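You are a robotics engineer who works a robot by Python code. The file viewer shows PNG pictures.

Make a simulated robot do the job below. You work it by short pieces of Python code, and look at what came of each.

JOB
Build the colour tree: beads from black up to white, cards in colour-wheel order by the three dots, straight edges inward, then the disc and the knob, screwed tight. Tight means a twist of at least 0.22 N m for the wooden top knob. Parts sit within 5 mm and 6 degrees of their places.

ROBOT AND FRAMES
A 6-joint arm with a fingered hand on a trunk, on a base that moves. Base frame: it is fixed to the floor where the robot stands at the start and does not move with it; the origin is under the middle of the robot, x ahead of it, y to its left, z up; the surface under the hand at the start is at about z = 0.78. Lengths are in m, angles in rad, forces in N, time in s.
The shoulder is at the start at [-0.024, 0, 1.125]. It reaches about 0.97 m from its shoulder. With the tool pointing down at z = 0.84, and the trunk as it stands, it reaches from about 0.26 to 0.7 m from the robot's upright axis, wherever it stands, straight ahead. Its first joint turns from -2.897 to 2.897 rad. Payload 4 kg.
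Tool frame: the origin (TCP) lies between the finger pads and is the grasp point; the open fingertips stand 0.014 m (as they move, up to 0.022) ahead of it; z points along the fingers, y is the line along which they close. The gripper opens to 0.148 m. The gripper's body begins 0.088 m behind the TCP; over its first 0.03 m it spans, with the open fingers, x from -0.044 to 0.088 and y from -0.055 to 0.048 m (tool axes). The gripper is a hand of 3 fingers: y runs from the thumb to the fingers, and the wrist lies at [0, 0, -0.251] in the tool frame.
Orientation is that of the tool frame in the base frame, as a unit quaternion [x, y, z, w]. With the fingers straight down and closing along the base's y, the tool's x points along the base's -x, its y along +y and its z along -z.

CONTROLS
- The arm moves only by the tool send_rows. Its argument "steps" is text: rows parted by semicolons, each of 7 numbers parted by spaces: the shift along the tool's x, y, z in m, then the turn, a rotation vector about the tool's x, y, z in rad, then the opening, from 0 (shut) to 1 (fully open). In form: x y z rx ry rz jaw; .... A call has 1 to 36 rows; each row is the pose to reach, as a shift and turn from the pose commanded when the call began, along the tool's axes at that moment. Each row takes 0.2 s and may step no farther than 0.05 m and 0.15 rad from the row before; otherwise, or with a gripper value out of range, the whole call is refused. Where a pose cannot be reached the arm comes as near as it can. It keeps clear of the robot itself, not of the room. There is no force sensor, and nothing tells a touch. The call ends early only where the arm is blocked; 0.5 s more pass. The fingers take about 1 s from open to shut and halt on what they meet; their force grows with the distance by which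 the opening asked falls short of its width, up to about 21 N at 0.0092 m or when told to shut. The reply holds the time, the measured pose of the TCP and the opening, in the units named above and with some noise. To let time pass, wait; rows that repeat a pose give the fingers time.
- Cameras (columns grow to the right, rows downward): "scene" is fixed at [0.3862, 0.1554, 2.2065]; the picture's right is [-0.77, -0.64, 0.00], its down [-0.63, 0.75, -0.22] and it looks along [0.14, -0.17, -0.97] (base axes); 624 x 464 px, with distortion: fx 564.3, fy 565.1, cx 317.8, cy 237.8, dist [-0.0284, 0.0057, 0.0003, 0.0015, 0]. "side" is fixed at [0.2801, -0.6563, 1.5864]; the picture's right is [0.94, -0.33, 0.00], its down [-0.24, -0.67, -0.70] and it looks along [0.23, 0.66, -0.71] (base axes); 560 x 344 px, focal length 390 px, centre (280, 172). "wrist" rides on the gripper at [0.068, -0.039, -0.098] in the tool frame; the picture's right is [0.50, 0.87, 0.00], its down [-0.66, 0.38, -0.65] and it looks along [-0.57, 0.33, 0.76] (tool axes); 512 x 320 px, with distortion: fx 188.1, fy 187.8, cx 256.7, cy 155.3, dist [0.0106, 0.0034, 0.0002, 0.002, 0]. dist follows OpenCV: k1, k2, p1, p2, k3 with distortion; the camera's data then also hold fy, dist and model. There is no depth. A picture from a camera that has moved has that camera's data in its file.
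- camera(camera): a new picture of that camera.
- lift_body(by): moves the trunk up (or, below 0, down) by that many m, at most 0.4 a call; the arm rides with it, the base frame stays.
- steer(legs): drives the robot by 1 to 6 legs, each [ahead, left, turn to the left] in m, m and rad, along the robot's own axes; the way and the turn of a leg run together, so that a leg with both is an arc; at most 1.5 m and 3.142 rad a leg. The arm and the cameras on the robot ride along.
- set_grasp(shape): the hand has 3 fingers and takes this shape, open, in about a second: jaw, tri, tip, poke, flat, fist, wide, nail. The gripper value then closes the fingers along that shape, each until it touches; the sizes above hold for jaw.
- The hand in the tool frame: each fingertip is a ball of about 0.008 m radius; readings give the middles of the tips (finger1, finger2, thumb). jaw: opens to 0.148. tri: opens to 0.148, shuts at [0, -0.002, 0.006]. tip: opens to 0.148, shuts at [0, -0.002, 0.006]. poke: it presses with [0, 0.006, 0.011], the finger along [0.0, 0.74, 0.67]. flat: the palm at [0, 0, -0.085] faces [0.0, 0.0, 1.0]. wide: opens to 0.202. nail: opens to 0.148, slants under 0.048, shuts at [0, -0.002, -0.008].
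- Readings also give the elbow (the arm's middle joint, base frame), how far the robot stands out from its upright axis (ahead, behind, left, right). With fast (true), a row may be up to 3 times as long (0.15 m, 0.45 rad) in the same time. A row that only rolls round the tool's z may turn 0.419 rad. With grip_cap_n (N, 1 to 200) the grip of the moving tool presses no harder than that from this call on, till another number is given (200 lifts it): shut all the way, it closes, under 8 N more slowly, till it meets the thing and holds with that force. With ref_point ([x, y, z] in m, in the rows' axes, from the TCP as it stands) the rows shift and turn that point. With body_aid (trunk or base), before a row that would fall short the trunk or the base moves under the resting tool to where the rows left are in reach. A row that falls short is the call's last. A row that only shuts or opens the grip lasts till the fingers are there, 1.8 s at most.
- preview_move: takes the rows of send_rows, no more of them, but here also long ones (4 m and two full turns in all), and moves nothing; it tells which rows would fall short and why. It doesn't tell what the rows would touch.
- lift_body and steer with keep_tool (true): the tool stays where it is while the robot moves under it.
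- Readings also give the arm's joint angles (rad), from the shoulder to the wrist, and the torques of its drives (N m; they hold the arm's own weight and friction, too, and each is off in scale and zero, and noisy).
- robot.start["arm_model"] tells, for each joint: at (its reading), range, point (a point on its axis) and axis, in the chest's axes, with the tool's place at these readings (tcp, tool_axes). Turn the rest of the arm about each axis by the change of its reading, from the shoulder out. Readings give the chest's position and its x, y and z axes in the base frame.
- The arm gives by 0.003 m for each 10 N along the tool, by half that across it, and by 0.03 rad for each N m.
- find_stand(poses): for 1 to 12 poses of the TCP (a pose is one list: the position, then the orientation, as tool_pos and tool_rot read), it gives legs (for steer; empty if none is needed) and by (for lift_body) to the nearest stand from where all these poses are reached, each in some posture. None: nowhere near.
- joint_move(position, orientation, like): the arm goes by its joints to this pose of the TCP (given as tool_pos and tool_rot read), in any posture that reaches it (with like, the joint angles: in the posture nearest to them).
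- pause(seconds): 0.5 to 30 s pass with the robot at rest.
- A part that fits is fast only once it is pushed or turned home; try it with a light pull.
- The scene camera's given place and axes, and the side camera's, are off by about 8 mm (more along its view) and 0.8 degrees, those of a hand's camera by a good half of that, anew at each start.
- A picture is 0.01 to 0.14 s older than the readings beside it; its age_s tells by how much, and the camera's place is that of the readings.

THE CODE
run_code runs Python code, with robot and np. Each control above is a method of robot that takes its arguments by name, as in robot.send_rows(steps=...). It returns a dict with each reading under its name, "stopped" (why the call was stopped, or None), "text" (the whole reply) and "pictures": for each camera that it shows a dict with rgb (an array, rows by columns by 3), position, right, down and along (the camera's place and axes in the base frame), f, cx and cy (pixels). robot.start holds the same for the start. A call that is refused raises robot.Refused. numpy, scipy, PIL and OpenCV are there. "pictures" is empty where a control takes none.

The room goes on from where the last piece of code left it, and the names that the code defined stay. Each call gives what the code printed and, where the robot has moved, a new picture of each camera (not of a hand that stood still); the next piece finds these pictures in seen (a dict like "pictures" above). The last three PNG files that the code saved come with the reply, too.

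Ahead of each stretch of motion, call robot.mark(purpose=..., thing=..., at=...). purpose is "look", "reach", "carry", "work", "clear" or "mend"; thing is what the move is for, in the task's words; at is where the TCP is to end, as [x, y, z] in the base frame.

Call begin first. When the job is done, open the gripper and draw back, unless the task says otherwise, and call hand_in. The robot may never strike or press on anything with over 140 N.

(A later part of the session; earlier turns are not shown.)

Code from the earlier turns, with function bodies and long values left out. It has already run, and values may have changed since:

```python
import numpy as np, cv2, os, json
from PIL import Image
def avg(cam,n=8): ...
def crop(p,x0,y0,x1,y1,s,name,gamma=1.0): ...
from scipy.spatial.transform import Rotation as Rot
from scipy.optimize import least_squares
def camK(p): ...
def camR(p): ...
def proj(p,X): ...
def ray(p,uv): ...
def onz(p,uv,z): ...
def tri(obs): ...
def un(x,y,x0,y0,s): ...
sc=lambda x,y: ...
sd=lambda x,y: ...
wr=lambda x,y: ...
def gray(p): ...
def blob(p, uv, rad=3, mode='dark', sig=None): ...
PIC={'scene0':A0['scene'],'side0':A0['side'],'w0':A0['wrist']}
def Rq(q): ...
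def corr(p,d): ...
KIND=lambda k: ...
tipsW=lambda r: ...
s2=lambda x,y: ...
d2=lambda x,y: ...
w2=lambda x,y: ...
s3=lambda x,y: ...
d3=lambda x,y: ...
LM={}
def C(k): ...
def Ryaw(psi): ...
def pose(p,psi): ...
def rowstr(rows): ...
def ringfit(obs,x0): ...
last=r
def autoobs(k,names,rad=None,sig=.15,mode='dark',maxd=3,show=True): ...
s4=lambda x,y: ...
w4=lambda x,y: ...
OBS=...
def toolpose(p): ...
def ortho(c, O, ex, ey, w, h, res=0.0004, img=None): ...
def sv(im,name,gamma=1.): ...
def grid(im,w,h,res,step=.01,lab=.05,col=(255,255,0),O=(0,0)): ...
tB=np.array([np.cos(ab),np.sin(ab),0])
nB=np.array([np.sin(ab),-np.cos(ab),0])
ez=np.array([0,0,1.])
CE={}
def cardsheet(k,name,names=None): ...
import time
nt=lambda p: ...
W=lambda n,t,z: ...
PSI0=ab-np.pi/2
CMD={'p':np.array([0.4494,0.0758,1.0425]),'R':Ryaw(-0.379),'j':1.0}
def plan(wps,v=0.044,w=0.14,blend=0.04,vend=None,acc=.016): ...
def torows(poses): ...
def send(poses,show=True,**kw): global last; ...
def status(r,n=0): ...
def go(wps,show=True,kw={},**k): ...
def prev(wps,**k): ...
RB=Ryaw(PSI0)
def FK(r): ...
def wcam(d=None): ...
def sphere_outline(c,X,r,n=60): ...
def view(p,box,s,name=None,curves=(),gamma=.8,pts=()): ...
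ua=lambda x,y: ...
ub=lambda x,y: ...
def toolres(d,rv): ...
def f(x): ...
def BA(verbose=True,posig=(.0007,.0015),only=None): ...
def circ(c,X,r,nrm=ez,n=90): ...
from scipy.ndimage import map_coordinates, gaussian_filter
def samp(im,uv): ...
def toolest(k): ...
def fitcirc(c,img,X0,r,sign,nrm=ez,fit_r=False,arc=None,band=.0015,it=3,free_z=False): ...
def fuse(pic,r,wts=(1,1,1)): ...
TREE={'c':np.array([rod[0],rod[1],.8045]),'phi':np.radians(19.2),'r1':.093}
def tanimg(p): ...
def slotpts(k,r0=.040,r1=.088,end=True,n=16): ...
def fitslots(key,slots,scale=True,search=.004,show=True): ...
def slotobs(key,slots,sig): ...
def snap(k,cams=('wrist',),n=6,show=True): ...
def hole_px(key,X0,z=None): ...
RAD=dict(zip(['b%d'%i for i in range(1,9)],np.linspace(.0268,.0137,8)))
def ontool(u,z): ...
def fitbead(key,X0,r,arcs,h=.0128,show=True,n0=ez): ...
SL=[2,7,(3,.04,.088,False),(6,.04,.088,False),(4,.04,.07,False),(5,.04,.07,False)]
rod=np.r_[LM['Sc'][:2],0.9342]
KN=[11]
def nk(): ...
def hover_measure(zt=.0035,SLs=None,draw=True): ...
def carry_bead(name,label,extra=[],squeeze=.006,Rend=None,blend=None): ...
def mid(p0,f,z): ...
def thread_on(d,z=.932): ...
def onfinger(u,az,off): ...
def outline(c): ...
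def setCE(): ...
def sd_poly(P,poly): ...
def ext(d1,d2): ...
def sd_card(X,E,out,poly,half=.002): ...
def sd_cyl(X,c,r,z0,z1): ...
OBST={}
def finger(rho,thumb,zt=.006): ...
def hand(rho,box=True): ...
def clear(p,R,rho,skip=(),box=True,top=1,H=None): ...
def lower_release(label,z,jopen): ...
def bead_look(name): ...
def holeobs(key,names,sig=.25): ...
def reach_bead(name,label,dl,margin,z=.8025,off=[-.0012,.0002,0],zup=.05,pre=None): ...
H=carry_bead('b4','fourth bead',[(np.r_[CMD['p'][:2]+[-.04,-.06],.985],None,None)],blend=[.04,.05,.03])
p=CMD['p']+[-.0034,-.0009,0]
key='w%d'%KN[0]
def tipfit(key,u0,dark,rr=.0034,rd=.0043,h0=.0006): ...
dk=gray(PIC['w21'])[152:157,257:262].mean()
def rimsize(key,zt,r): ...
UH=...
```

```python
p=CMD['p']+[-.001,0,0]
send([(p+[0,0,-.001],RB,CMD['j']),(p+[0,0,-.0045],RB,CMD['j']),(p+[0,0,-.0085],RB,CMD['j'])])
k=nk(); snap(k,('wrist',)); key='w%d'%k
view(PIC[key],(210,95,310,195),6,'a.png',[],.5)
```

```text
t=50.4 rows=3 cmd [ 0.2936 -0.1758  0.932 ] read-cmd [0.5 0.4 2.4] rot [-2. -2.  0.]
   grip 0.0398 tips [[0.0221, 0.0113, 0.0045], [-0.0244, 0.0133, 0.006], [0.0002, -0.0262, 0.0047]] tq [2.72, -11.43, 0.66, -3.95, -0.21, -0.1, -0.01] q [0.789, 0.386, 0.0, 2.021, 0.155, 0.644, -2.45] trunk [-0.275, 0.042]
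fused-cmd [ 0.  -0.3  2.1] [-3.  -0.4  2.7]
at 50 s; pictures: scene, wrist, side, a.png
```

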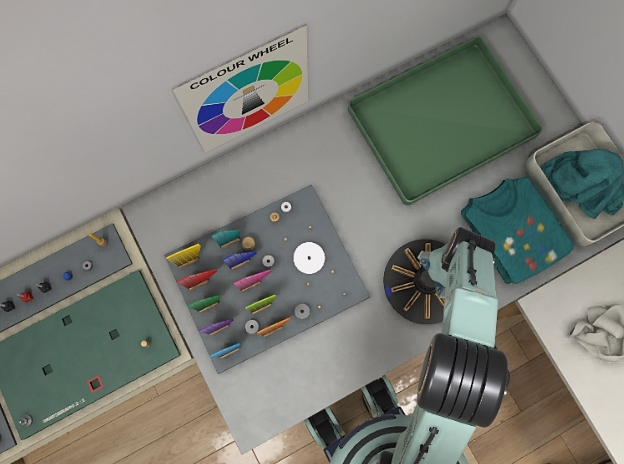

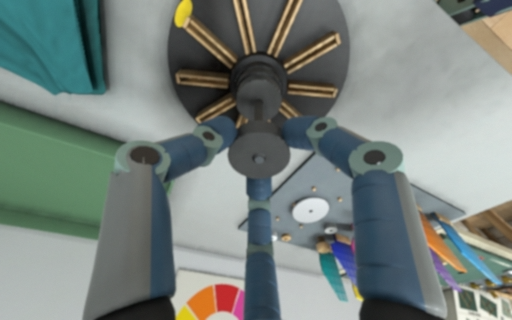

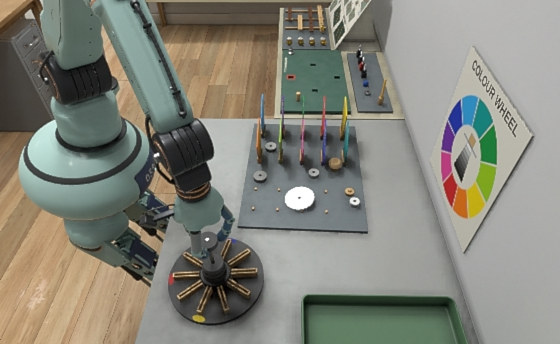

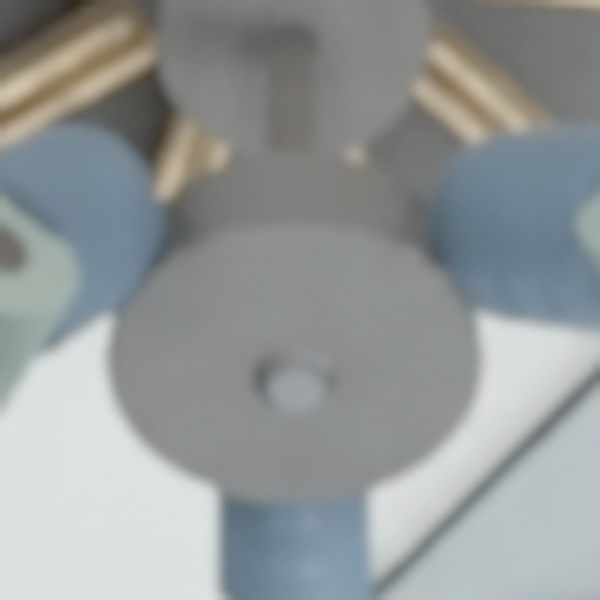

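```python
q=tipfit(key,(258.8,158),dk,h0=.002)
qq,_,_=fitslots(key,SL); pp,R=toolest(key); print('   hand rel tree',((pp[:2]-qq[:2]-rod[:2])*1e3).round(2),'z',pp[2])
def z20(k,u): 
    im=PIC[k]['f32'][int(u[1])-12:int(u[1])+13,int(u[0])-12:int(u[0])+13].mean(2); im=cv2.resize(im,None,fx=14,fy=14,interpolation=cv2.INTER_LANCZOS4); bg=np.median(im); return np.clip(128+(im-bg)*3.5,0,255).astype(np.uint8)
Image.fromarray(np.vstack([np.hstack([z20('w22',(259,155)),z20(key,(259,158)),z20('w7',(259,152)),z20('w8',(259,157))]),np.hstack([z20('w9',(259,158)),z20('w14',(258,154)),z20('w18',(259,155)),z20('w21',(259,155))])])).save('a.png')
```

```text
w23 bead-rod [ 0.89 -0.38] h 2.51 [ 1.  99.6 74.4 80.3] rms 2.29 rod-LM [ 1.22 -0.1 ] hole px [258.22 158.22]
w23 d(mm) [ 0.4  -0.18] dphi(deg) 0.10 scale -0.0027 score 49.8
   hand rel tree [-3.48 -0.33] z 0.9340705349763513
at 50 s; pictures: a.png
```

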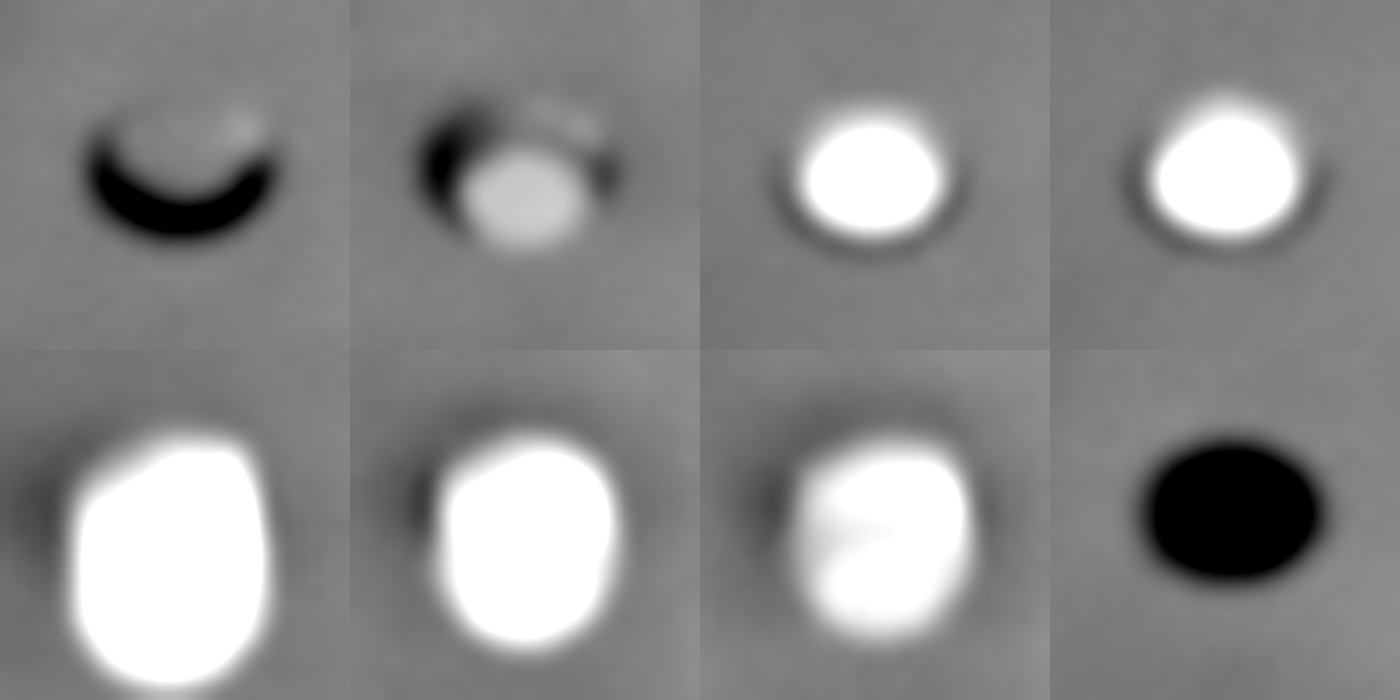

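```python
def fitrim(key,X0,r,arcs,bot=None,show=True,fit_r=False,band=2.0):
    """arcs: (a0,a1,sign) in degrees from the far side, + to the picture's right; sign=+1 if brighter outside"""
    c=C(key); g=gray(PIC[key]); far=np.r_[(X0-c['position'])[:2],0]; far/=np.linalg.norm(far); rt=np.cross(ez,far)
    if (proj(c,X0+.01*rt)-proj(c,X0))[0,0]<0: rt=-rt
    T=[(np.radians(a),s,0.) for a0,a1,s in arcs for a in np.arange(a0,a1+.1,3)]+[(np.radians(a),s,-.0131) for a0,a1,s in (bot or []) for a in np.arange(a0,a1+.1,3)]
    th,sg,dz=np.array(T).T; q=np.r_[X0,0,0,r]
    def P(q,th,dz):
        R=Rot.from_rotvec([-q[4],q[3],0]).as_matrix(); return q[:3]+(q[5]*(np.outer(np.cos(th),far)+np.outer(np.sin(th),rt))+np.outer(dz*np.ones(len(th)),ez))@R.T
    for it in range(5):
        u=proj(c,P(q,th,dz)); q2=q.copy(); q2[5]+=.001; t2=proj(c,P(q,th+.01,dz))-u; nn=np.c_[t2[:,1],-t2[:,0]]; nn/=np.linalg.norm(nn,axis=1,keepdims=True); nn*=np.sign(((proj(c,P(q2,th,dz))-u)*nn).sum(1))[:,None]
        ds=np.linspace(-band,band,21)*(2 if it==0 else 1); v=samp(g,(u[:,None]+ds[None,:,None]*nn[:,None]).reshape(-1,2)).reshape(len(u),-1)
        gr=np.gradient(v,axis=1); gr=np.where(sg[:,None]==0,np.abs(gr),gr*sg[:,None]); mx=np.maximum(gr.max(1),1e-3); gr=np.clip(gr-.5*mx[:,None],0,None); e=(gr*ds).sum(1)/(gr.sum(1)+1e-9)
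        ue=u+e[:,None]*nn; w_=np.minimum(mx/.6,1)
        res=least_squares(lambda q:np.r_[((proj(c,P(q,th,dz))-ue)*nn).sum(1)*w_,(q[5]-r)/(.01 if fit_r else 1e-5)],q,x_scale=[.001]*3+[.01]*2+[.001],loss='soft_l1',f_scale=.2); q=res.x
    sd_=np.sqrt(np.diag(np.linalg.pinv(res.jac.T@res.jac)))*max(np.std(res.fun),.1)
    if show: print(key,'centre-rod',((q[:3]-rod)*1e3).round(2),'tilt deg',np.degrees(q[3:5]).round(1),'+-',np.degrees(sd_[3:5]).round(1),'rms',np.std(res.fun).round(2))
    t_=np.linspace(0,2*np.pi,90)
    return q,[proj(c,P(q,t_,0)),(proj(c,P(q,t_,-.0131)),(0,255,0))],ue
ims=[]
for k,u,z in(('w21',(259.46,154.26),.9495),('w22',(259.4,154.9),.934),('w23',(258.2,158.2),.9325)):
    q,cv_,ue=fitrim(k,onz(C(k),u,z)[0],.021,[(-80,-30,1),(30,80,1),(150,210,-1),(-12,12,0)])
    ims.append(view(PIC[k],(215,105,305,190),5.5,None,cv_,.6))
Image.fromarray(np.hstack(ims)).save('a.png')
```

```text
w21 centre-rod [ 4.42  0.65 14.45] tilt deg [-0.8  0.7] +- [0.9 1. ] rms 0.5
w22 centre-rod [ 0.88 -0.46  0.38] tilt deg [-1.3  0.7] +- [1.1 1.1] rms 0.49
w23 centre-rod [ 1.2  -0.34 -2.37] tilt deg [ 0.  -0.2] +- [0.6 0.7] rms 0.38
at 50 s; pictures: a.png
```

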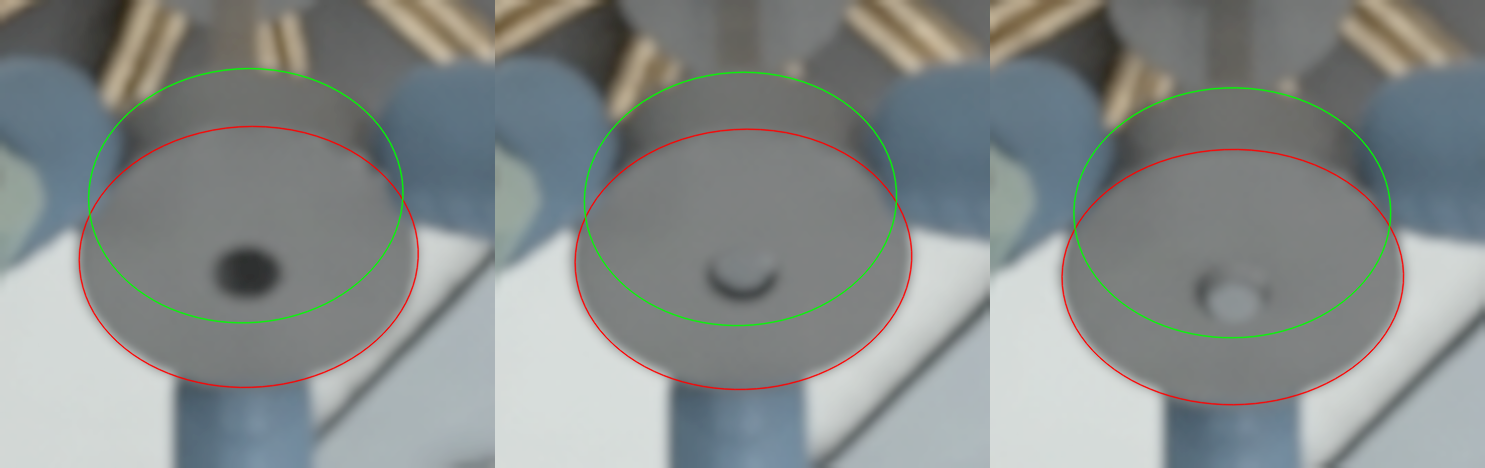

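```python
pp_=avg('wrist',24); PIC['w23']['f32']=pp_['f32']; PIC['w23']['rgb']=pp_['rgb']
def zc(k,u,gain,ell=None):
    x0,y0=int(u[0])-11,int(u[1])-11
    im=PIC[k]['f32'][y0:y0+24,x0:x0+24]; im=cv2.resize(im,None,fx=20,fy=20,interpolation=cv2.INTER_LANCZOS4); bg=np.median(im.reshape(-1,3),0); im=np.ascontiguousarray(np.clip(110+(im-bg)*gain,0,255).astype(np.uint8))
    if ell is not None:
        m=wcam(); cv_=circ(m,ontool(ell,.003),.0042); q=((cv_-[x0,y0]+.5)*20-.5).round().astype(np.int32); cv2.polylines(im,[q],True,(255,0,0),1,cv2.LINE_AA)
    return im
Image.fromarray(np.vstack([np.hstack([zc('w22',(259,155),2.5,(259.45,154.4)),zc('w23',(259,158),4,(258.3,157.6)),zc('w8',(259,157),1.8,(259.2,157.3))]),np.hstack([zc('w14',(258,154),2,(257.34,152.24)),zc('w18',(259,155),2.5,(259.29,153.67)),zc('w21',(259,155),1.5,(259.46,154.26))])])).save('a.png')
```

```text
at 50 s; pictures: a.png
```

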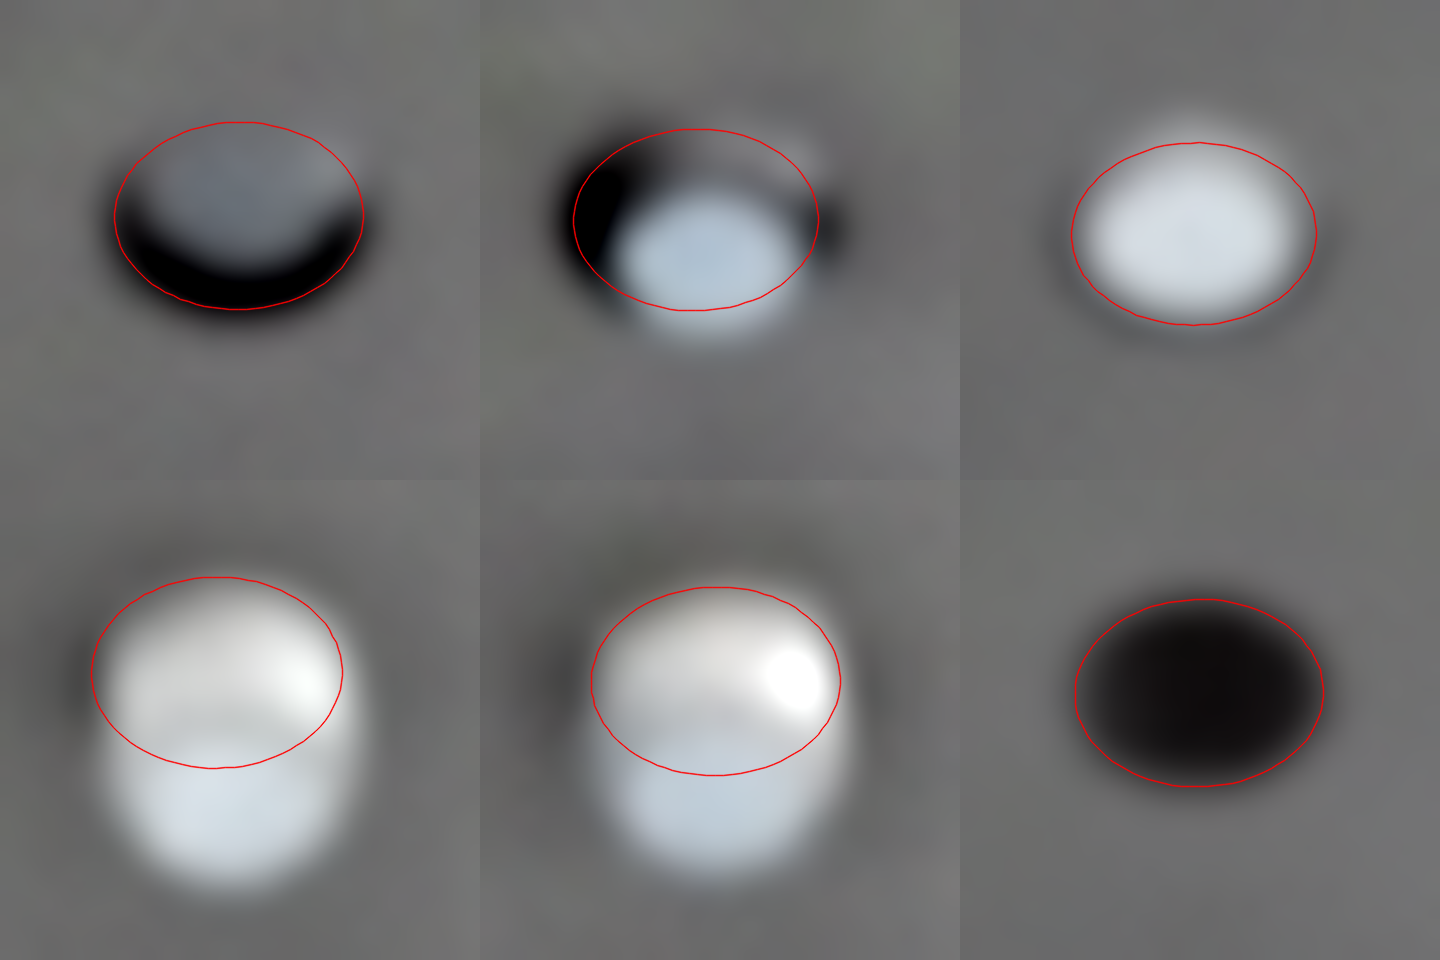

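```python
robot.mark(purpose='mend',thing='fourth bead',at=[rod[0],rod[1],.93])
p0=CMD['p'].copy(); j=CMD['j']
send([(p0+d,RB,j) for d in([.0008,.0005,.0036],[.0008,.0005,.0022],[.0002,.0005,.0018],[-.0004,.0005,.0015])])
k=nk(); snap(k,('wrist',)); key='w%d'%k
qq,_,_=fitslots(key,SL); pp,R=toolest(key); print('   hand rel tree',((pp[:2]-qq[:2]-rod[:2])*1e3).round(2),'z',pp[2])
Image.fromarray(np.hstack([zc('w23',(259,158),3),zc(key,(259,158),3)])).save('a.png')
```

```text
t=51.6 rows=4 cmd [ 0.2932 -0.1753  0.9335] read-cmd [ 0.7 -0.6  1.2] rot [-2.  0.  0.]
   grip 0.039 tips [[0.0221, 0.0113, 0.0045], [-0.0237, 0.0132, 0.005], [0.0002, -0.0262, 0.0047]] tq [2.73, -13.86, 0.75, -4.77, -0.37, -0.14, 0.04] q [0.789, 0.387, 0.0, 2.019, 0.155, 0.648, -2.45] trunk [-0.275, 0.042]
fused-cmd [ 0.4 -0.4  0.6] [-0.8  0.7  2.7]
w24 d(mm) [0.47 0.83] dphi(deg) 0.09 scale -0.0041 score 48.6
   hand rel tree [-3.59 -0.95] z 0.9340941020754207
at 52 s; pictures: scene, wrist, side, a.png
```

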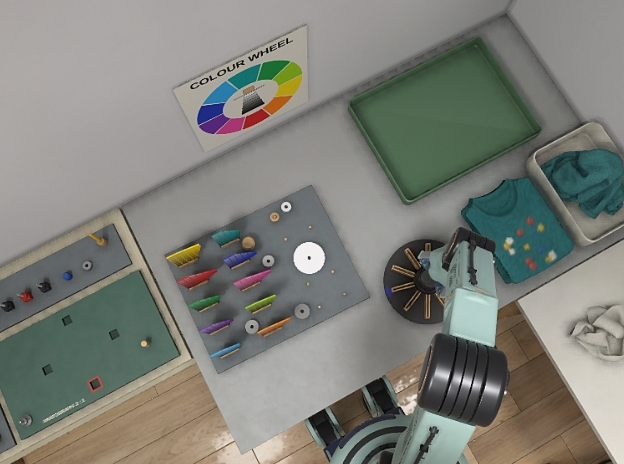

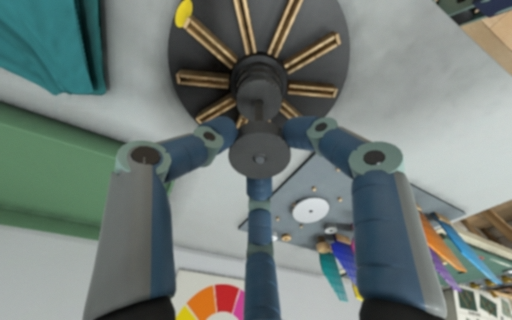

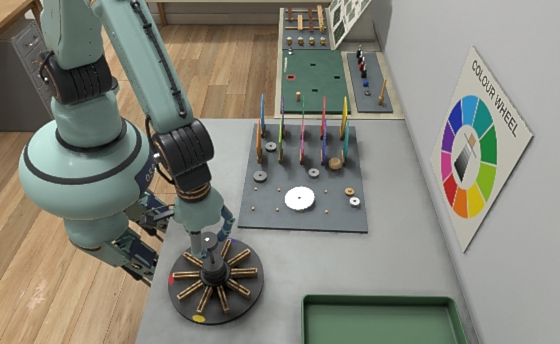

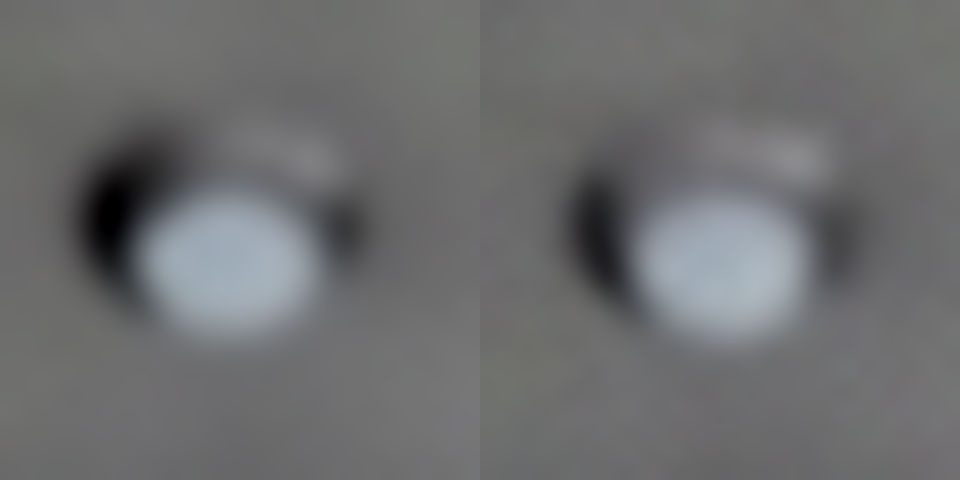

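```python
p0=CMD['p'].copy()
send([(p0+d,RB,j) for d in([.0013,.0005,.0008],[.0015,.0006,0],[.0015,.0006,-.003])])
k=nk(); snap(k,('wrist',)); key='w%d'%k
qq,_,_=fitslots(key,SL); pp,R=toolest(key); print('   hand rel tree',((pp[:2]-qq[:2]-rod[:2])*1e3).round(2),'z',pp[2])
Image.fromarray(np.hstack([zc('w24',(259,158),3),zc(key,(259,158),3)])).save('a.png')
```

```text
t=52.7 rows=3 cmd [ 0.2947 -0.1747  0.9305] read-cmd [ 0.1 -0.4  0.8] rot [-2.  0.  0.]
   grip 0.0398 tips [[0.0215, 0.0121, 0.0057], [-0.0234, 0.0128, 0.0062], [-0.0005, -0.0272, 0.0046]] tq [1.89, -15.05, 0.67, -5.14, -0.06, -0.22, 0.02] q [0.785, 0.393, 0.0, 2.023, 0.155, 0.639, -2.449] trunk [-0.275, 0.042]
fused-cmd [-0.6 -0.4  0.2] [-0.   1.9  2.7]
w25 d(mm) [0.49 0.69] dphi(deg) 0.07 scale -0.0017 score 50.1
   hand rel tree [-3.1  -0.15] z 0.9307087460895883
at 53 s; pictures: scene, wrist, side, a.png
```

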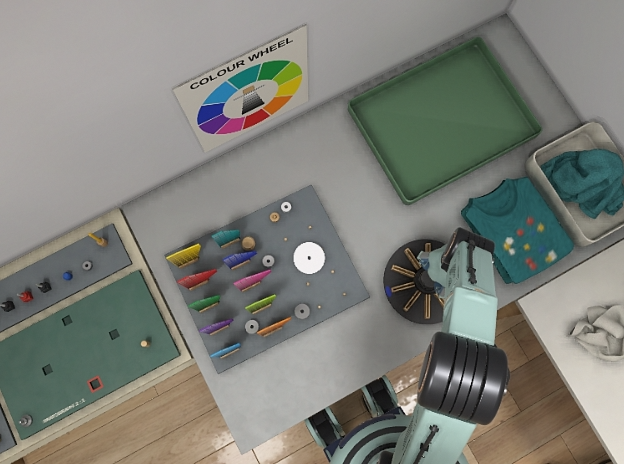

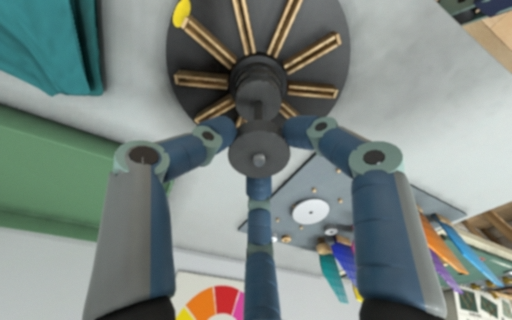

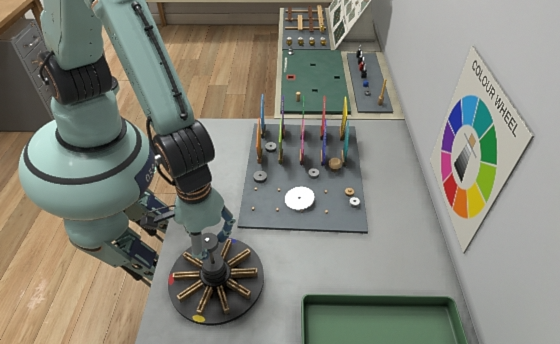

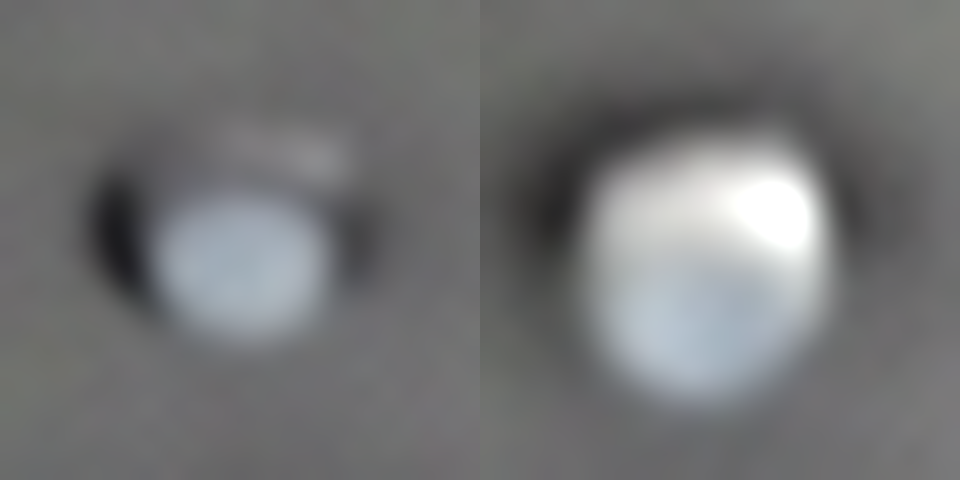

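```python
del OBST['b4']
t0=time.time(); BA(posig=(.0005,.0012),only=['b5','b6','b7','b8','rodtip','Sc','disc']); print(time.time()-t0)
setCE()
def Rtool(psi,tilt=(0,0)):
    # tilt: wrist leans toward (+n,+t) by these angles
    lean=tilt[0]*nB+tilt[1]*tB; return Rot.from_rotvec(np.cross(ez,lean)).as_matrix()@Ryaw(psi)
b='b5'; out=[]
for dl in range(-120,121,10):
  for tl in(0,4,8):
    for offs in(0,.005,.01):
        R=Rtool(PSI0+np.radians(dl),(0,-np.radians(tl))); p=np.r_[LM[b][:2],.803+.026*np.sin(np.radians(tl))]-offs*tB
        out.append((min(clear(p,R,RAD[b]+.009+o,[b])[0] for o in(0,.005+offs)),dl,tl,offs))
for tl in(0,4,8):
    for offs in(0,.005,.01): print(tl,offs,sorted([o for o in out if o[2]==tl and o[3]==offs])[::-1][:3])
```

```text
rms 0.5076729228090653
scene [ 0.0001  0.008   0.0056 -0.0089  0.0053 -0.0058] +- [0.0035 0.0041 0.0016 0.0029 0.0025 0.0012]
side [0.0016 0.0006 0.0017 0.0006 0.0028 0.0104] +- [0.0019 0.0018 0.0012 0.0019 0.0019 0.0013]
wrist [-0.0025 -0.0052  0.0016 -0.0058  0.0052  0.0008] +- [0.0003 0.0006 0.0008 0.0011 0.0011 0.0013]
{'w0': [-0.4, 0.0, -0.1, -0.1, -0.8, 0.1], 'w1': [-0.0, -0.6, -0.6, 0.2, -0.6, 0.3], 'w11': [0.2, 0.1, -0.1, -0.1, 0.2, -0.0], 'w15': [-0.1, -0.0, 0.2, 0.0, 0.1, -0.1], 'w19': [-0.5, 0.3, 0.3, 0.2, -0.4, -0.2], 'w2': [0.0, 0.1, 0.3, -0.2, 0.4, 0.0], 'w3': [-0.2, -0.6, -0.2, 0.4, 0.1, -0.9], 'w4': [0.6, -0.0, 0.0, 0.1, 0.8, 0.5], 'w5': [0.5, -0.0, -0.1, 0.1, -0.2, 0.4], 'w6': [0.2, -0.2, -0.1, 0.1, 0.7, 0.1], 'w7': [-0.3, -0.1, 0.1, 0.2, -0.4, -0.1], 'w8': [-0.3, 0.0, -0.3, -0.5, 0.2, -0.2]}
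Sc [ 0.2963 -0.1758  0.8066] +- [0.0004 0.0004 0.0009]
b5 [0.486  0.0859 0.8001] +- [0.0005 0.0004 0.0009]
b6 [0.555  0.1943 0.8001] +- [0.0006 0.0006 0.001 ]
b7 [0.6325 0.0458 0.7999] +- [0.0005 0.0005 0.001 ]
b8 [ 0.6912 -0.0909  0.8001] +- [0.0006 0.0004 0.001 ]
disc [ 0.5597 -0.0279  0.7972] +- [0.0005 0.0004 0.001 ]
rodtip [ 0.2963 -0.1759  0.9341] +- [0.0005 0.0004 0.0012]
  out w1 b7 [-0.3891  0.5164]
6.538893222808838
[ 0.4015  0.0621 -0.0011] [0.3877 0.0003 0.115 ]
0 0 [((0.3, 'orange', 'palm'), 0, 0, 0), ((0.1, 'orange', 'palm'), -70, 0, 0), ((0.0, 'orange', 'palm'), -80, 0, 0)]
0 0.005 [((0.1, 'orange', 'palm'), -70, 0, 0.005), ((0.0, 'orange', 'palm'), -80, 0, 0.005), ((-0.3, 'orange', 'palm'), -90, 0, 0.005)]
0 0.01 [((1.8, 'orange', 'palm'), -80, 0, 0.01), ((1.5, 'orange', 'palm'), -90, 0, 0.01), ((1.4, 'orange', 'palm'), -70, 0, 0.01)]
4 0 [((4.0, 'orange', 'palm'), -80, 4, 0), ((3.7, 'orange', 'palm'), -70, 4, 0), ((3.7, 'orange', 'palm'), -90, 4, 0)]
4 0.005 [((6.4, 'orange', 'palm'), -80, 4, 0.005), ((6.1, 'orange', 'palm'), -90, 4, 0.005), ((4.1, 'lime', 'F2'), 20, 4, 0.005)]
4 0.01 [((8.8, 'orange', 'palm'), -80, 4, 0.01), ((8.5, 'orange', 'palm'), -90, 4, 0.01), ((5.6, 'orange', 'palm'), 30, 4, 0.01)]
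8 0 [((10.7, 'orange', 'palm'), -80, 8, 0), ((10.2, 'lime', 'palm'), -90, 8, 0), ((7.9, 'orange', 'palm'), 30, 8, 0)]
8 0.005 [((12.1, 'orange', 'F1'), -80, 8, 0.005), ((10.0, 'lime', 'F2'), 30, 8, 0.005), ((10.0, 'lime', 'F1'), -90, 8, 0.005)]
8 0.01 [((13.2, 'orange', 'F1'), -80, 8, 0.01), ((10.7, 'orange', 'palm'), 40, 8, 0.01), ((10.0, 'lime', 'F2'), 30, 8, 0.01)]
at 53 s; pictures: none, as the robot has not moved
```

```python
b='b7'; out=[]
for dl in range(-120,101,10):
  for tl in(0,3,6):
    for az in((-90,) if tl==0 else(-90,-60,-45)):
        a=np.radians(az); R=Rtool(PSI0+np.radians(dl),(np.radians(tl)*np.cos(a),np.radians(tl)*np.sin(a))); p=np.r_[LM[b][:2],.803+.022*np.sin(np.radians(tl))]
        out.append((min(clear(p,R,RAD[b]+.009+o,[b,'b5','b6'])[0] for o in(0,.005)),dl,tl,az))
for tl in(0,3,6): print(tl,sorted([o for o in out if o[2]==tl])[::-1][:4])
b='b6'
for box in(True,False):
    out=[]
    for dl in range(-60,61,10):
      for tn in(-10,-5,0,5):
        for tt in(0,5,10,15,20):
            R=Rtool(PSI0+np.radians(dl),(np.radians(tn),np.radians(tt))); p=np.r_[LM[b][:2],.803+.024*np.sin(np.radians(np.hypot(tn,tt)))]
            out.append((clear(p,R,RAD[b]+.012,[b,'b5'],box=box)[0],dl,tn,tt))
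    print('b6 direct',box,sorted(out)[::-1][:4])
print(nt(LM['b6']))
```

```text
0 [((-0.3, 'pink', 'palm'), 50, 0, -90), ((-0.3, 'blue', 'palm'), -70, 0, -90), ((-0.4, 'pink', 'palm'), 60, 0, -90), ((-0.4, 'lime', 'cam'), -40, 0, -90)]
3 [((5.4, 'blue', 'palm'), -40, 3, -45), ((5.2, 'pink', 'F1'), -40, 3, -60), ((4.0, 'blue', 'palm'), -50, 3, -60), ((3.1, 'blue', 'palm'), -50, 3, -45)]
6 [((8.2, 'blue', 'F2'), 60, 6, -45), ((7.8, 'pink', 'palm'), 60, 6, -60), ((6.5, 'blue', 'palm'), -40, 6, -45), ((6.4, 'pink', 'F1'), -40, 6, -60)]
b6 direct True [((-1.4, 'orange', 'palm'), 0, 5, 0), ((-1.6, 'orange', 'palm'), 30, -10, 0), ((-1.8, 'orange', 'palm'), 0, 0, 5), ((-1.8, 'orange', 'palm'), 0, 0, 0)]
b6 direct False [((-1.6, 'orange', 'palm'), 0, 0, 0), ((-1.7, 'orange', 'palm'), 30, -10, 0), ((-1.7, 'lime', 'palm'), 0, 5, 0), ((-1.8, 'purple', 'F2'), 0, 0, 5)]
[0.431  0.3999 0.8001]
at 53 s; pictures: none, as the robot has not moved
```

```python
rod=np.r_[LM['Sc'][:2],0.9345]; TREE['c']=LM['Sc'].copy()
R5_=Rtool(PSI0+np.radians(-80),(0,-np.radians(5))); g5=np.r_[LM['b5'][:2],.8028]-.003*tB-np.array([-.0012,-.0003,0]); jo=(2*RAD['b5']+.017)/.148
lower_release('fourth bead',.863,.40)
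p0=CMD['p'].copy()
robot.mark(purpose='reach',thing='fifth bead',at=list(g5))
wps=[(p0+[.004,0,.05],RB,.42),(p0+[.07,.012,.06],RB,None),(g5-.045*tB+[0,0,.085],R5_,jo),(g5+[0,0,.022],R5_,jo,.025)]
ps=plan(wps,blend=[.025,.03,.04]); print('clearance',[clear(p,R,j*.074+.009,['b5'])[0] for p,R,j in ps[-5:]],clear(g5,R5_,jo*.074+.009,['b5'],top=3))
send(ps)
key,X,p=bead_look('b5'); snap(KN[0],('side','scene'))
c=C(key)
def cardcurve(c,name): o=outline(name); o=np.vstack([o,o[:1]]); o=np.vstack([np.linspace(a,b,12) for a,b in zip(o[:-1],o[1:])]); return proj(c,CE[name]+np.outer(o[:,0],-tB)+np.outer(o[:,1],ez))
view(PIC['side%d'%KN[0]],(215,85,305,205),9,'a.png',[cardcurve(C('side%d'%KN[0]),'orange')],.7)
```

```text
t=54.0 rows=4 cmd [ 0.2947 -0.1747  0.863 ] read-cmd [ 0.  -0.6  0.8] rot [-2.  0.  0.]
   grip 0.0399 tips [[0.0207, 0.0118, 0.0048], [-0.0225, 0.0116, 0.0052], [-0.0002, -0.026, 0.005]] tq [1.76, -14.82, 0.65, -3.5, -0.1, -0.05, -0.02] q [0.771, 0.539, 0.0, 2.035, 0.199, 0.48, -2.485] trunk [-0.275, 0.042]
clearance [(35.0, 'orange', 'F1'), (23.7, 'orange', 'F1'), (16.7, 'orange', 'F1'), (14.9, 'orange', 'F1'), (14.7, 'orange', 'F1')] [(4.7, 'orange', 'palm'), (9.8, 'lime', 'palm'), (16.9, 'peg3', 'F2')]
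t=59.2 rows=18 cmd [0.486  0.0834 0.8248] read-cmd [-0.4  0.8  1. ] rot [-1.  3. -0.]
   grip 0.0561 tips [[0.0314, 0.0182, 0.0065], [-0.0309, 0.0183, 0.0059], [0.0001, -0.0366, 0.0069]] tq [0.44, -15.95, 0.69, -3.06, 0.07, -0.14, 0.01] q [0.045, 0.541, 0.0, 2.168, 0.293, 0.316, -0.468] trunk [-0.275, 0.042]
fused-cmd [-0.1 -0.   0.7] [-1.6  3.2 -0. ]
bead - hand (world mm) [ -0.62   0.39 -25.41] r 0.004203573239450662  bead-LM [-0.69 -2.07  0.  ]
at 59 s; pictures: scene, wrist, side, a.png
```

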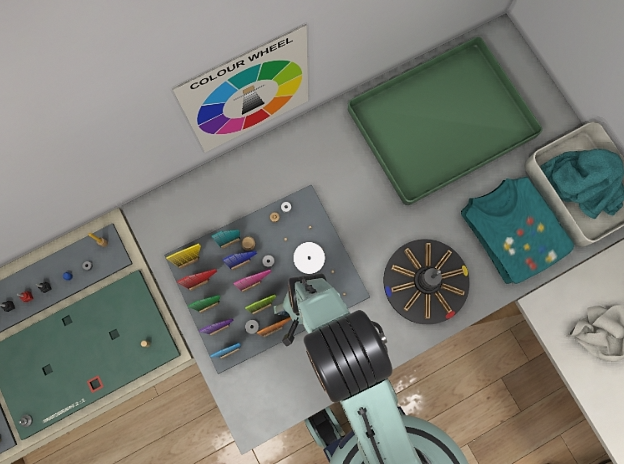

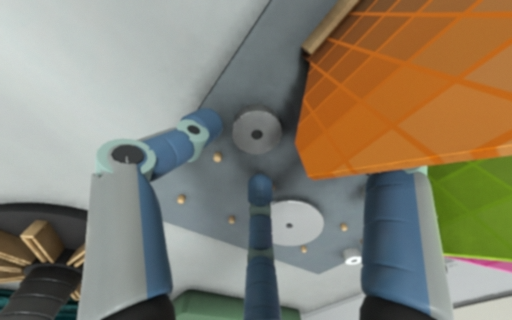

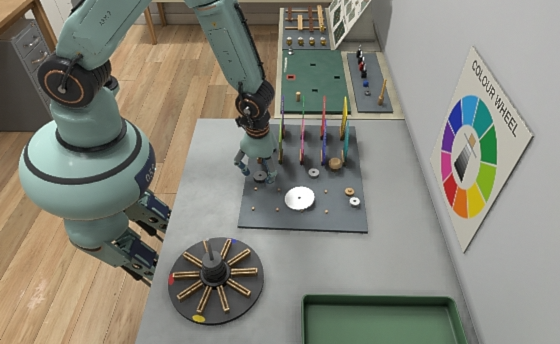

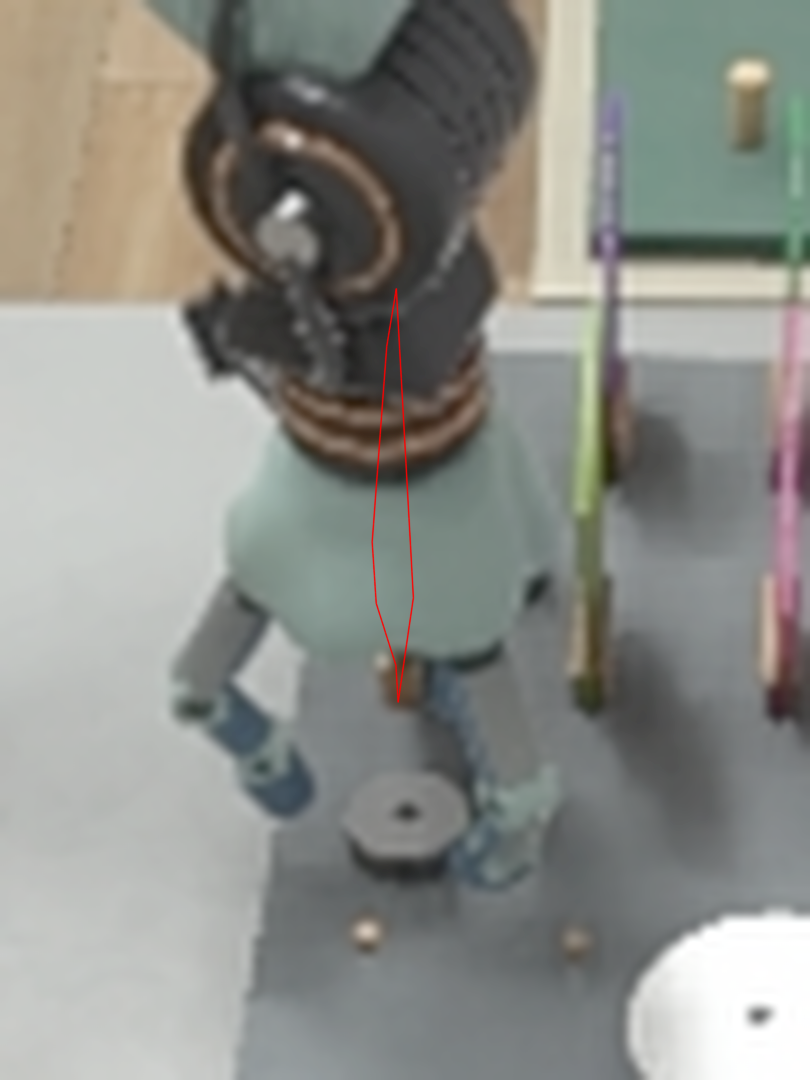

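```python
KB5=key
c=C(key)
for n in('b5','disc'):
    u,_=hole_px(key,LM[n]); print(n,u-proj(c,LM[n])[0]); OBS.append((key,n,u,.25))
autoobs(key,['b8'],rad=3,sig=.3,maxd=4)
autoobs(key,['p3','p5','p1','p2'],rad=6,sig=.8,mode='tan',maxd=5)
BA(posig=(.0005,.0012),only=['b5','b6','b7','b8','rodtip','Sc','disc']); setCE()
c=C(key); p,R=toolest(key)
view(PIC[key],(200,0,512,240),4,'a.png',[cardcurve(c,'orange')],.8)
def onplane(c,uv,P0,nn):
    v=ray(c,uv); t=((P0-c['position'])@nn)/(v@nn); return c['position']+v*t[:,None]
print([ (nt(X)).round(4) for X in onplane(c,[(309.5,179),(295.5,143),(310,63),(512,153)],CE['orange']-.0015*nB,nB)], nt(CE['orange']))
print('bead-hand',LM['b5']-p)
```

```text
b5 [-1.6424  2.0836]
disc [-0.6963  0.9114]
w26 b8 [353.9 260.4] [-0.39  0.8 ] 
w26 p3 [230.9 221.1] [-1.34  0.6 ] 
w26 p5 [216.5 158.3] [-1.28  1.45] 
w26 p1 [303.7 250.2] [-0.73  0.36] 
w26 p2 [344.  228.3] [-0.41  0.72] 
rms 0.5168208517265251
scene [ 0.0001  0.0087  0.0063 -0.0085  0.0057 -0.0061] +- [0.0034 0.0041 0.0016 0.0029 0.0024 0.0011]
side [0.0016 0.0005 0.0017 0.0003 0.0024 0.0102] +- [0.0019 0.0018 0.0012 0.0019 0.0019 0.0013]
wrist [-0.0024 -0.0055  0.0012 -0.0061  0.0049  0.0004] +- [0.0003 0.0006 0.0008 0.0011 0.0011 0.0012]
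{'w0': [-0.3, -0.0, -0.0, 0.0, -0.6, 0.0], 'w1': [-0.2, -0.7, -0.5, 0.3, -0.6, -0.0], 'w11': [-0.1, 0.2, -0.1, -0.2, 0.0, 0.0], 'w15': [0.0, 0.0, 0.2, -0.0, 0.3, -0.1], 'w19': [-0.4, 0.3, 0.2, 0.2, -0.2, -0.2], 'w2': [-0.0, 0.1, 0.2, -0.2, 0.3, -0.1], 'w26': [0.4, -0.6, 0.1, 0.4, -0.1, 0.4], 'w3': [-0.3, -0.6, -0.4, 0.4, 0.0, -0.9], 'w4': [0.6, -0.0, 0.0, 0.1, 0.8, 0.5], 'w5': [0.5, 0.1, -0.1, 0.0, -0.1, 0.4], 'w6': [0.2, -0.1, -0.0, 0.0, 0.6, 0.0], 'w7': [-0.3, -0.0, 0.1, 0.1, -0.5, -0.1], 'w8': [-0.3, 0.1, -0.3, -0.6, 0.1, -0.2]}
Sc [ 0.296  -0.1759  0.807 ] +- [0.0004 0.0004 0.001 ]
b5 [0.4853 0.0854 0.8006] +- [0.0004 0.0004 0.001 ]
b6 [0.5543 0.1939 0.8005] +- [0.0005 0.0005 0.001 ]
b7 [0.6319 0.0456 0.8003] +- [0.0004 0.0004 0.001 ]
b8 [ 0.6906 -0.091   0.8005] +- [0.0005 0.0004 0.001 ]
disc [ 0.5592 -0.0282  0.7975] +- [0.0004 0.0003 0.001 ]
rodtip [ 0.296  -0.176   0.9342] +- [0.0004 0.0004 0.0012]
  out w1 b7 [-0.396   0.5446]
[ 0.4011  0.062  -0.0011] [0.3871 0.0003 0.1149]
code16:18: RuntimeWarning: invalid value encountered in cast
  cv2.polylines(im,[q.round().astype(np.int32)],False,col,1,cv2.LINE_AA,4)
[array([0.3996, 0.3044, 0.8819]), array([0.3996, 0.3045, 0.8615]), array([0.3996, 0.3298, 0.8127]), array([0.3996, 0.3365, 0.9023])] [0.4011 0.3871 0.    ]
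bead-hand [-0.0009  0.0014 -0.0245]
at 59 s; pictures: a.png
```

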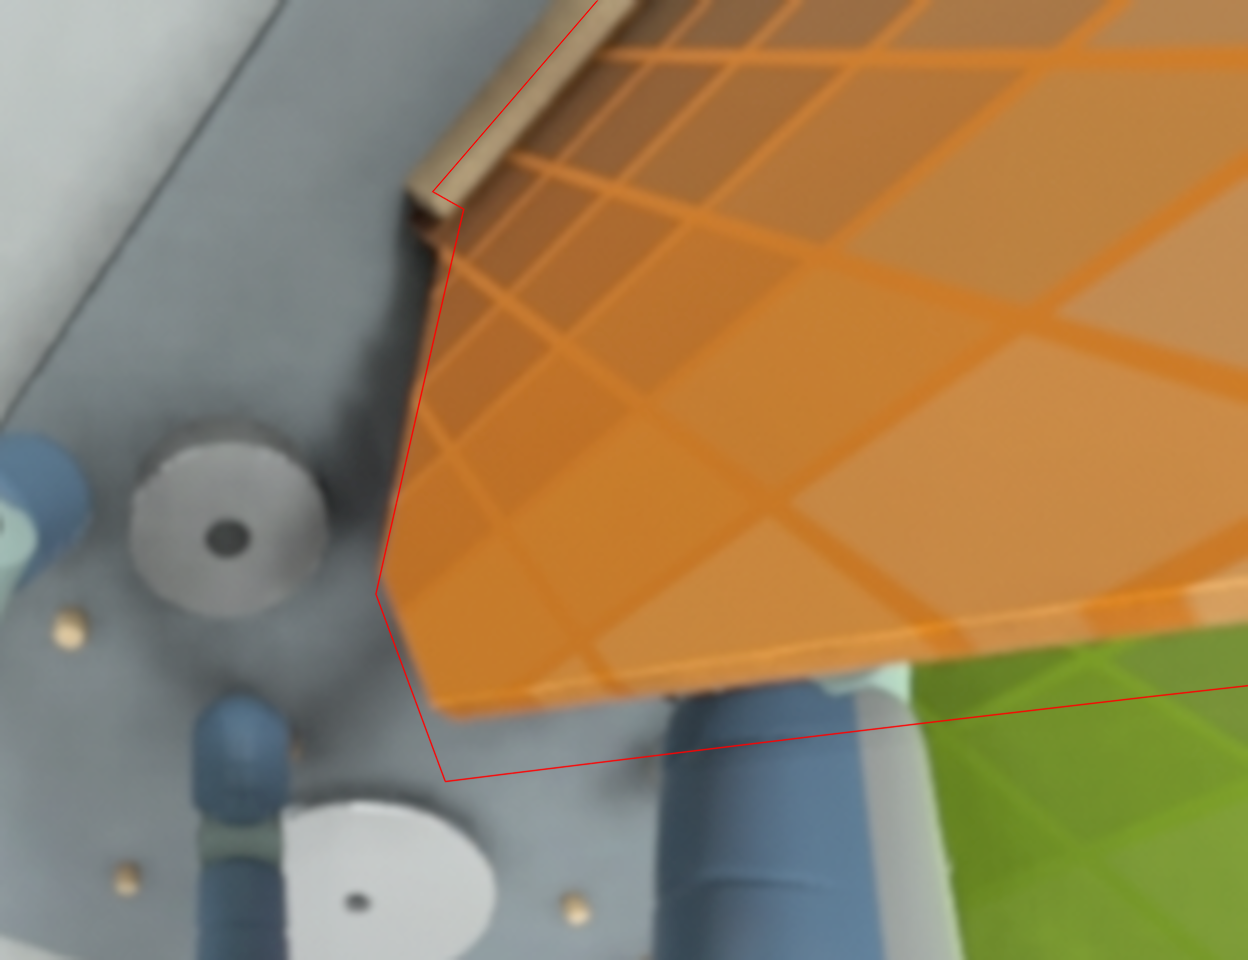

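```python
rod=np.r_[LM['Sc'][:2],0.9348]; TREE['c']=LM['Sc'].copy()
tg=CMD['p']+[-.0008,0,0]; tg[2]=.803
go([(tg,None,None,.012)])
Rrel=Ryaw(PSI0+np.radians(-80)).T@R5_      # lean in the hand's own axes
RE=RB@Rrel
PH=np.array([.2965,-.1751,.954])
p0=CMD['p'].copy()
def carry_bead(name,label,wps,Rend,squeeze=.006,blend=.04,ph=None):
    robot.mark(purpose='reach',thing=label,at=list(CMD['p']))
    send([(CMD['p'],CMD['R'],(2*RAD[name]-squeeze)/.148)])
    k=nk(); snap(k,('wrist',),show=False); key='w%d'%k; p,R=toolest(key); u,rr=hole_px(key,p+R@[0,0,.0035]); X=onz(C(key),u,LM[name][2])[0]; H=R.T@(X-p); print(key,'gripped: hole px',u.round(2),'in tool',(H*1e3).round(2))
    if last['grip_width']<2*RAD[name]-.0055 or np.abs(H[:2]).max()>.005: raise RuntimeError('bad grip')
    ph=np.r_[rod[:2]+[.0007,.0007],.954]-np.r_[(Rend@H)[:2],0]
    robot.mark(purpose='carry',thing=label,at=list(ph))
    w=wps+[(ph+[0,0,.045],Rend,None),(ph,Rend,None,.014)]
    ps=plan(w,blend=blend); print('clearance',min(clear(p,R,RAD[name]+.009,[name])[0] for p,R,j in ps[:12]))
    send(ps)
    return H
H=carry_bead('b5','fifth bead',[(p0+[0,0,.035]-.008*tB,None,None),(p0-.07*tB+[0,0,.13],None,None)],RE,blend=[.02,.05,.03])
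Hw,Hs=hover_measure(H[2]); key='w%d'%KN[0]
q,cv_,ue=fitrim(key,Hw+rod,RAD['b5']-.0002,[(-80,-30,1),(30,80,1),(150,210,-1),(-12,12,0)])
view(PIC[key],(215,105,305,190),7,'b.png',cv_,.6)
```

```text
t=60.0 rows=2 cmd [0.4852 0.0834 0.803 ] read-cmd [-0.8 -1.9  2.8] rot [-7. -2. -0.]
   grip 0.0567 tips [[0.0314, 0.0182, 0.0065], [-0.031, 0.019, 0.0044], [0.0001, -0.0366, 0.0069]] tq [-0.77, -12.55, 0.63, -0.74, 0.12, 0.45, 0.04] q [0.047, 0.593, 0.0, 2.164, 0.339, 0.262, -0.518] trunk [-0.275, 0.042]
t=60.8 rows=1 cmd [0.4852 0.0834 0.803 ] read-cmd [ 1.6 -2.9  4.3] rot [-17.  -7.   1.]
   grip 0.0354 tips [[0.0212, 0.0125, 0.0076], [-0.0287, 0.017, 0.0071], [0.0003, -0.0234, 0.006]] tq [-2.41, -9.45, 0.68, 1.35, 0.26, 1.37, 0.09] q [0.045, 0.588, 0.0, 2.168, 0.325, 0.253, -0.503] trunk [-0.275, 0.042]
w27 gripped: hole px [260.69 152.99] in tool [-2.    2.36  5.72]
clearance (13.2, 'orange', 'F1')
t=64.9 rows=19 cmd [ 0.2943 -0.1769  0.954 ] read-cmd [-0.5 -0.5 -1. ] rot [-1. -5. -2.]
   grip 0.0307 tips [[0.0213, 0.0132, 0.0061], [-0.0215, 0.0119, 0.0064], [0.0003, -0.0234, 0.006]] tq [1.53, -15.38, 0.78, -5.39, -0.03, -0.11, 0.04] q [0.77, 0.387, 0.0, 1.941, 0.07, 0.792, -2.358] trunk [-0.275, 0.042]
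fused-cmd [-0.9 -0.4 -0.7] [ 0.2 -4.1 -2. ]
w28 d(mm) [-0.63  0.2 ] dphi(deg) 0.05 scale -0.0053 score 48.3
Traceback (most recent call last):
  File "code59", line 21, in <module>
    Hw,Hs=hover_measure(H[2]); key='w%d'%KN[0]
          ~~~~~~~~~~~~~^^^^^^
  File "code35", line 9, in hover_measure
    cs_=C('side%d'%k); us=blob(PIC['side%d'%k],proj(cs_,Hw)[0],2.6)
                          ~~~~^^^^^^^^^^^^^^^^^^^^^^^^^^^^^^^^^^^^^
  File "code5", line 15, in blob
    ys,xs=np.mgrid[max(y0-R,0):min(y0+R+1,g.shape[0]),max(x0-R,0):min(x0+R+1,g.shape[1])]
          ~~~~~~~~^^^^^^^^^^^^^^^^^^^^^^^^^^^^^^^^^^^^^^^^^^^^^^^^^^^^^^^^^^^^^^^^^^^^^^^
ValueError: negative dimensions are not allowed
at 65 s; pictures: scene, wrist, side
```

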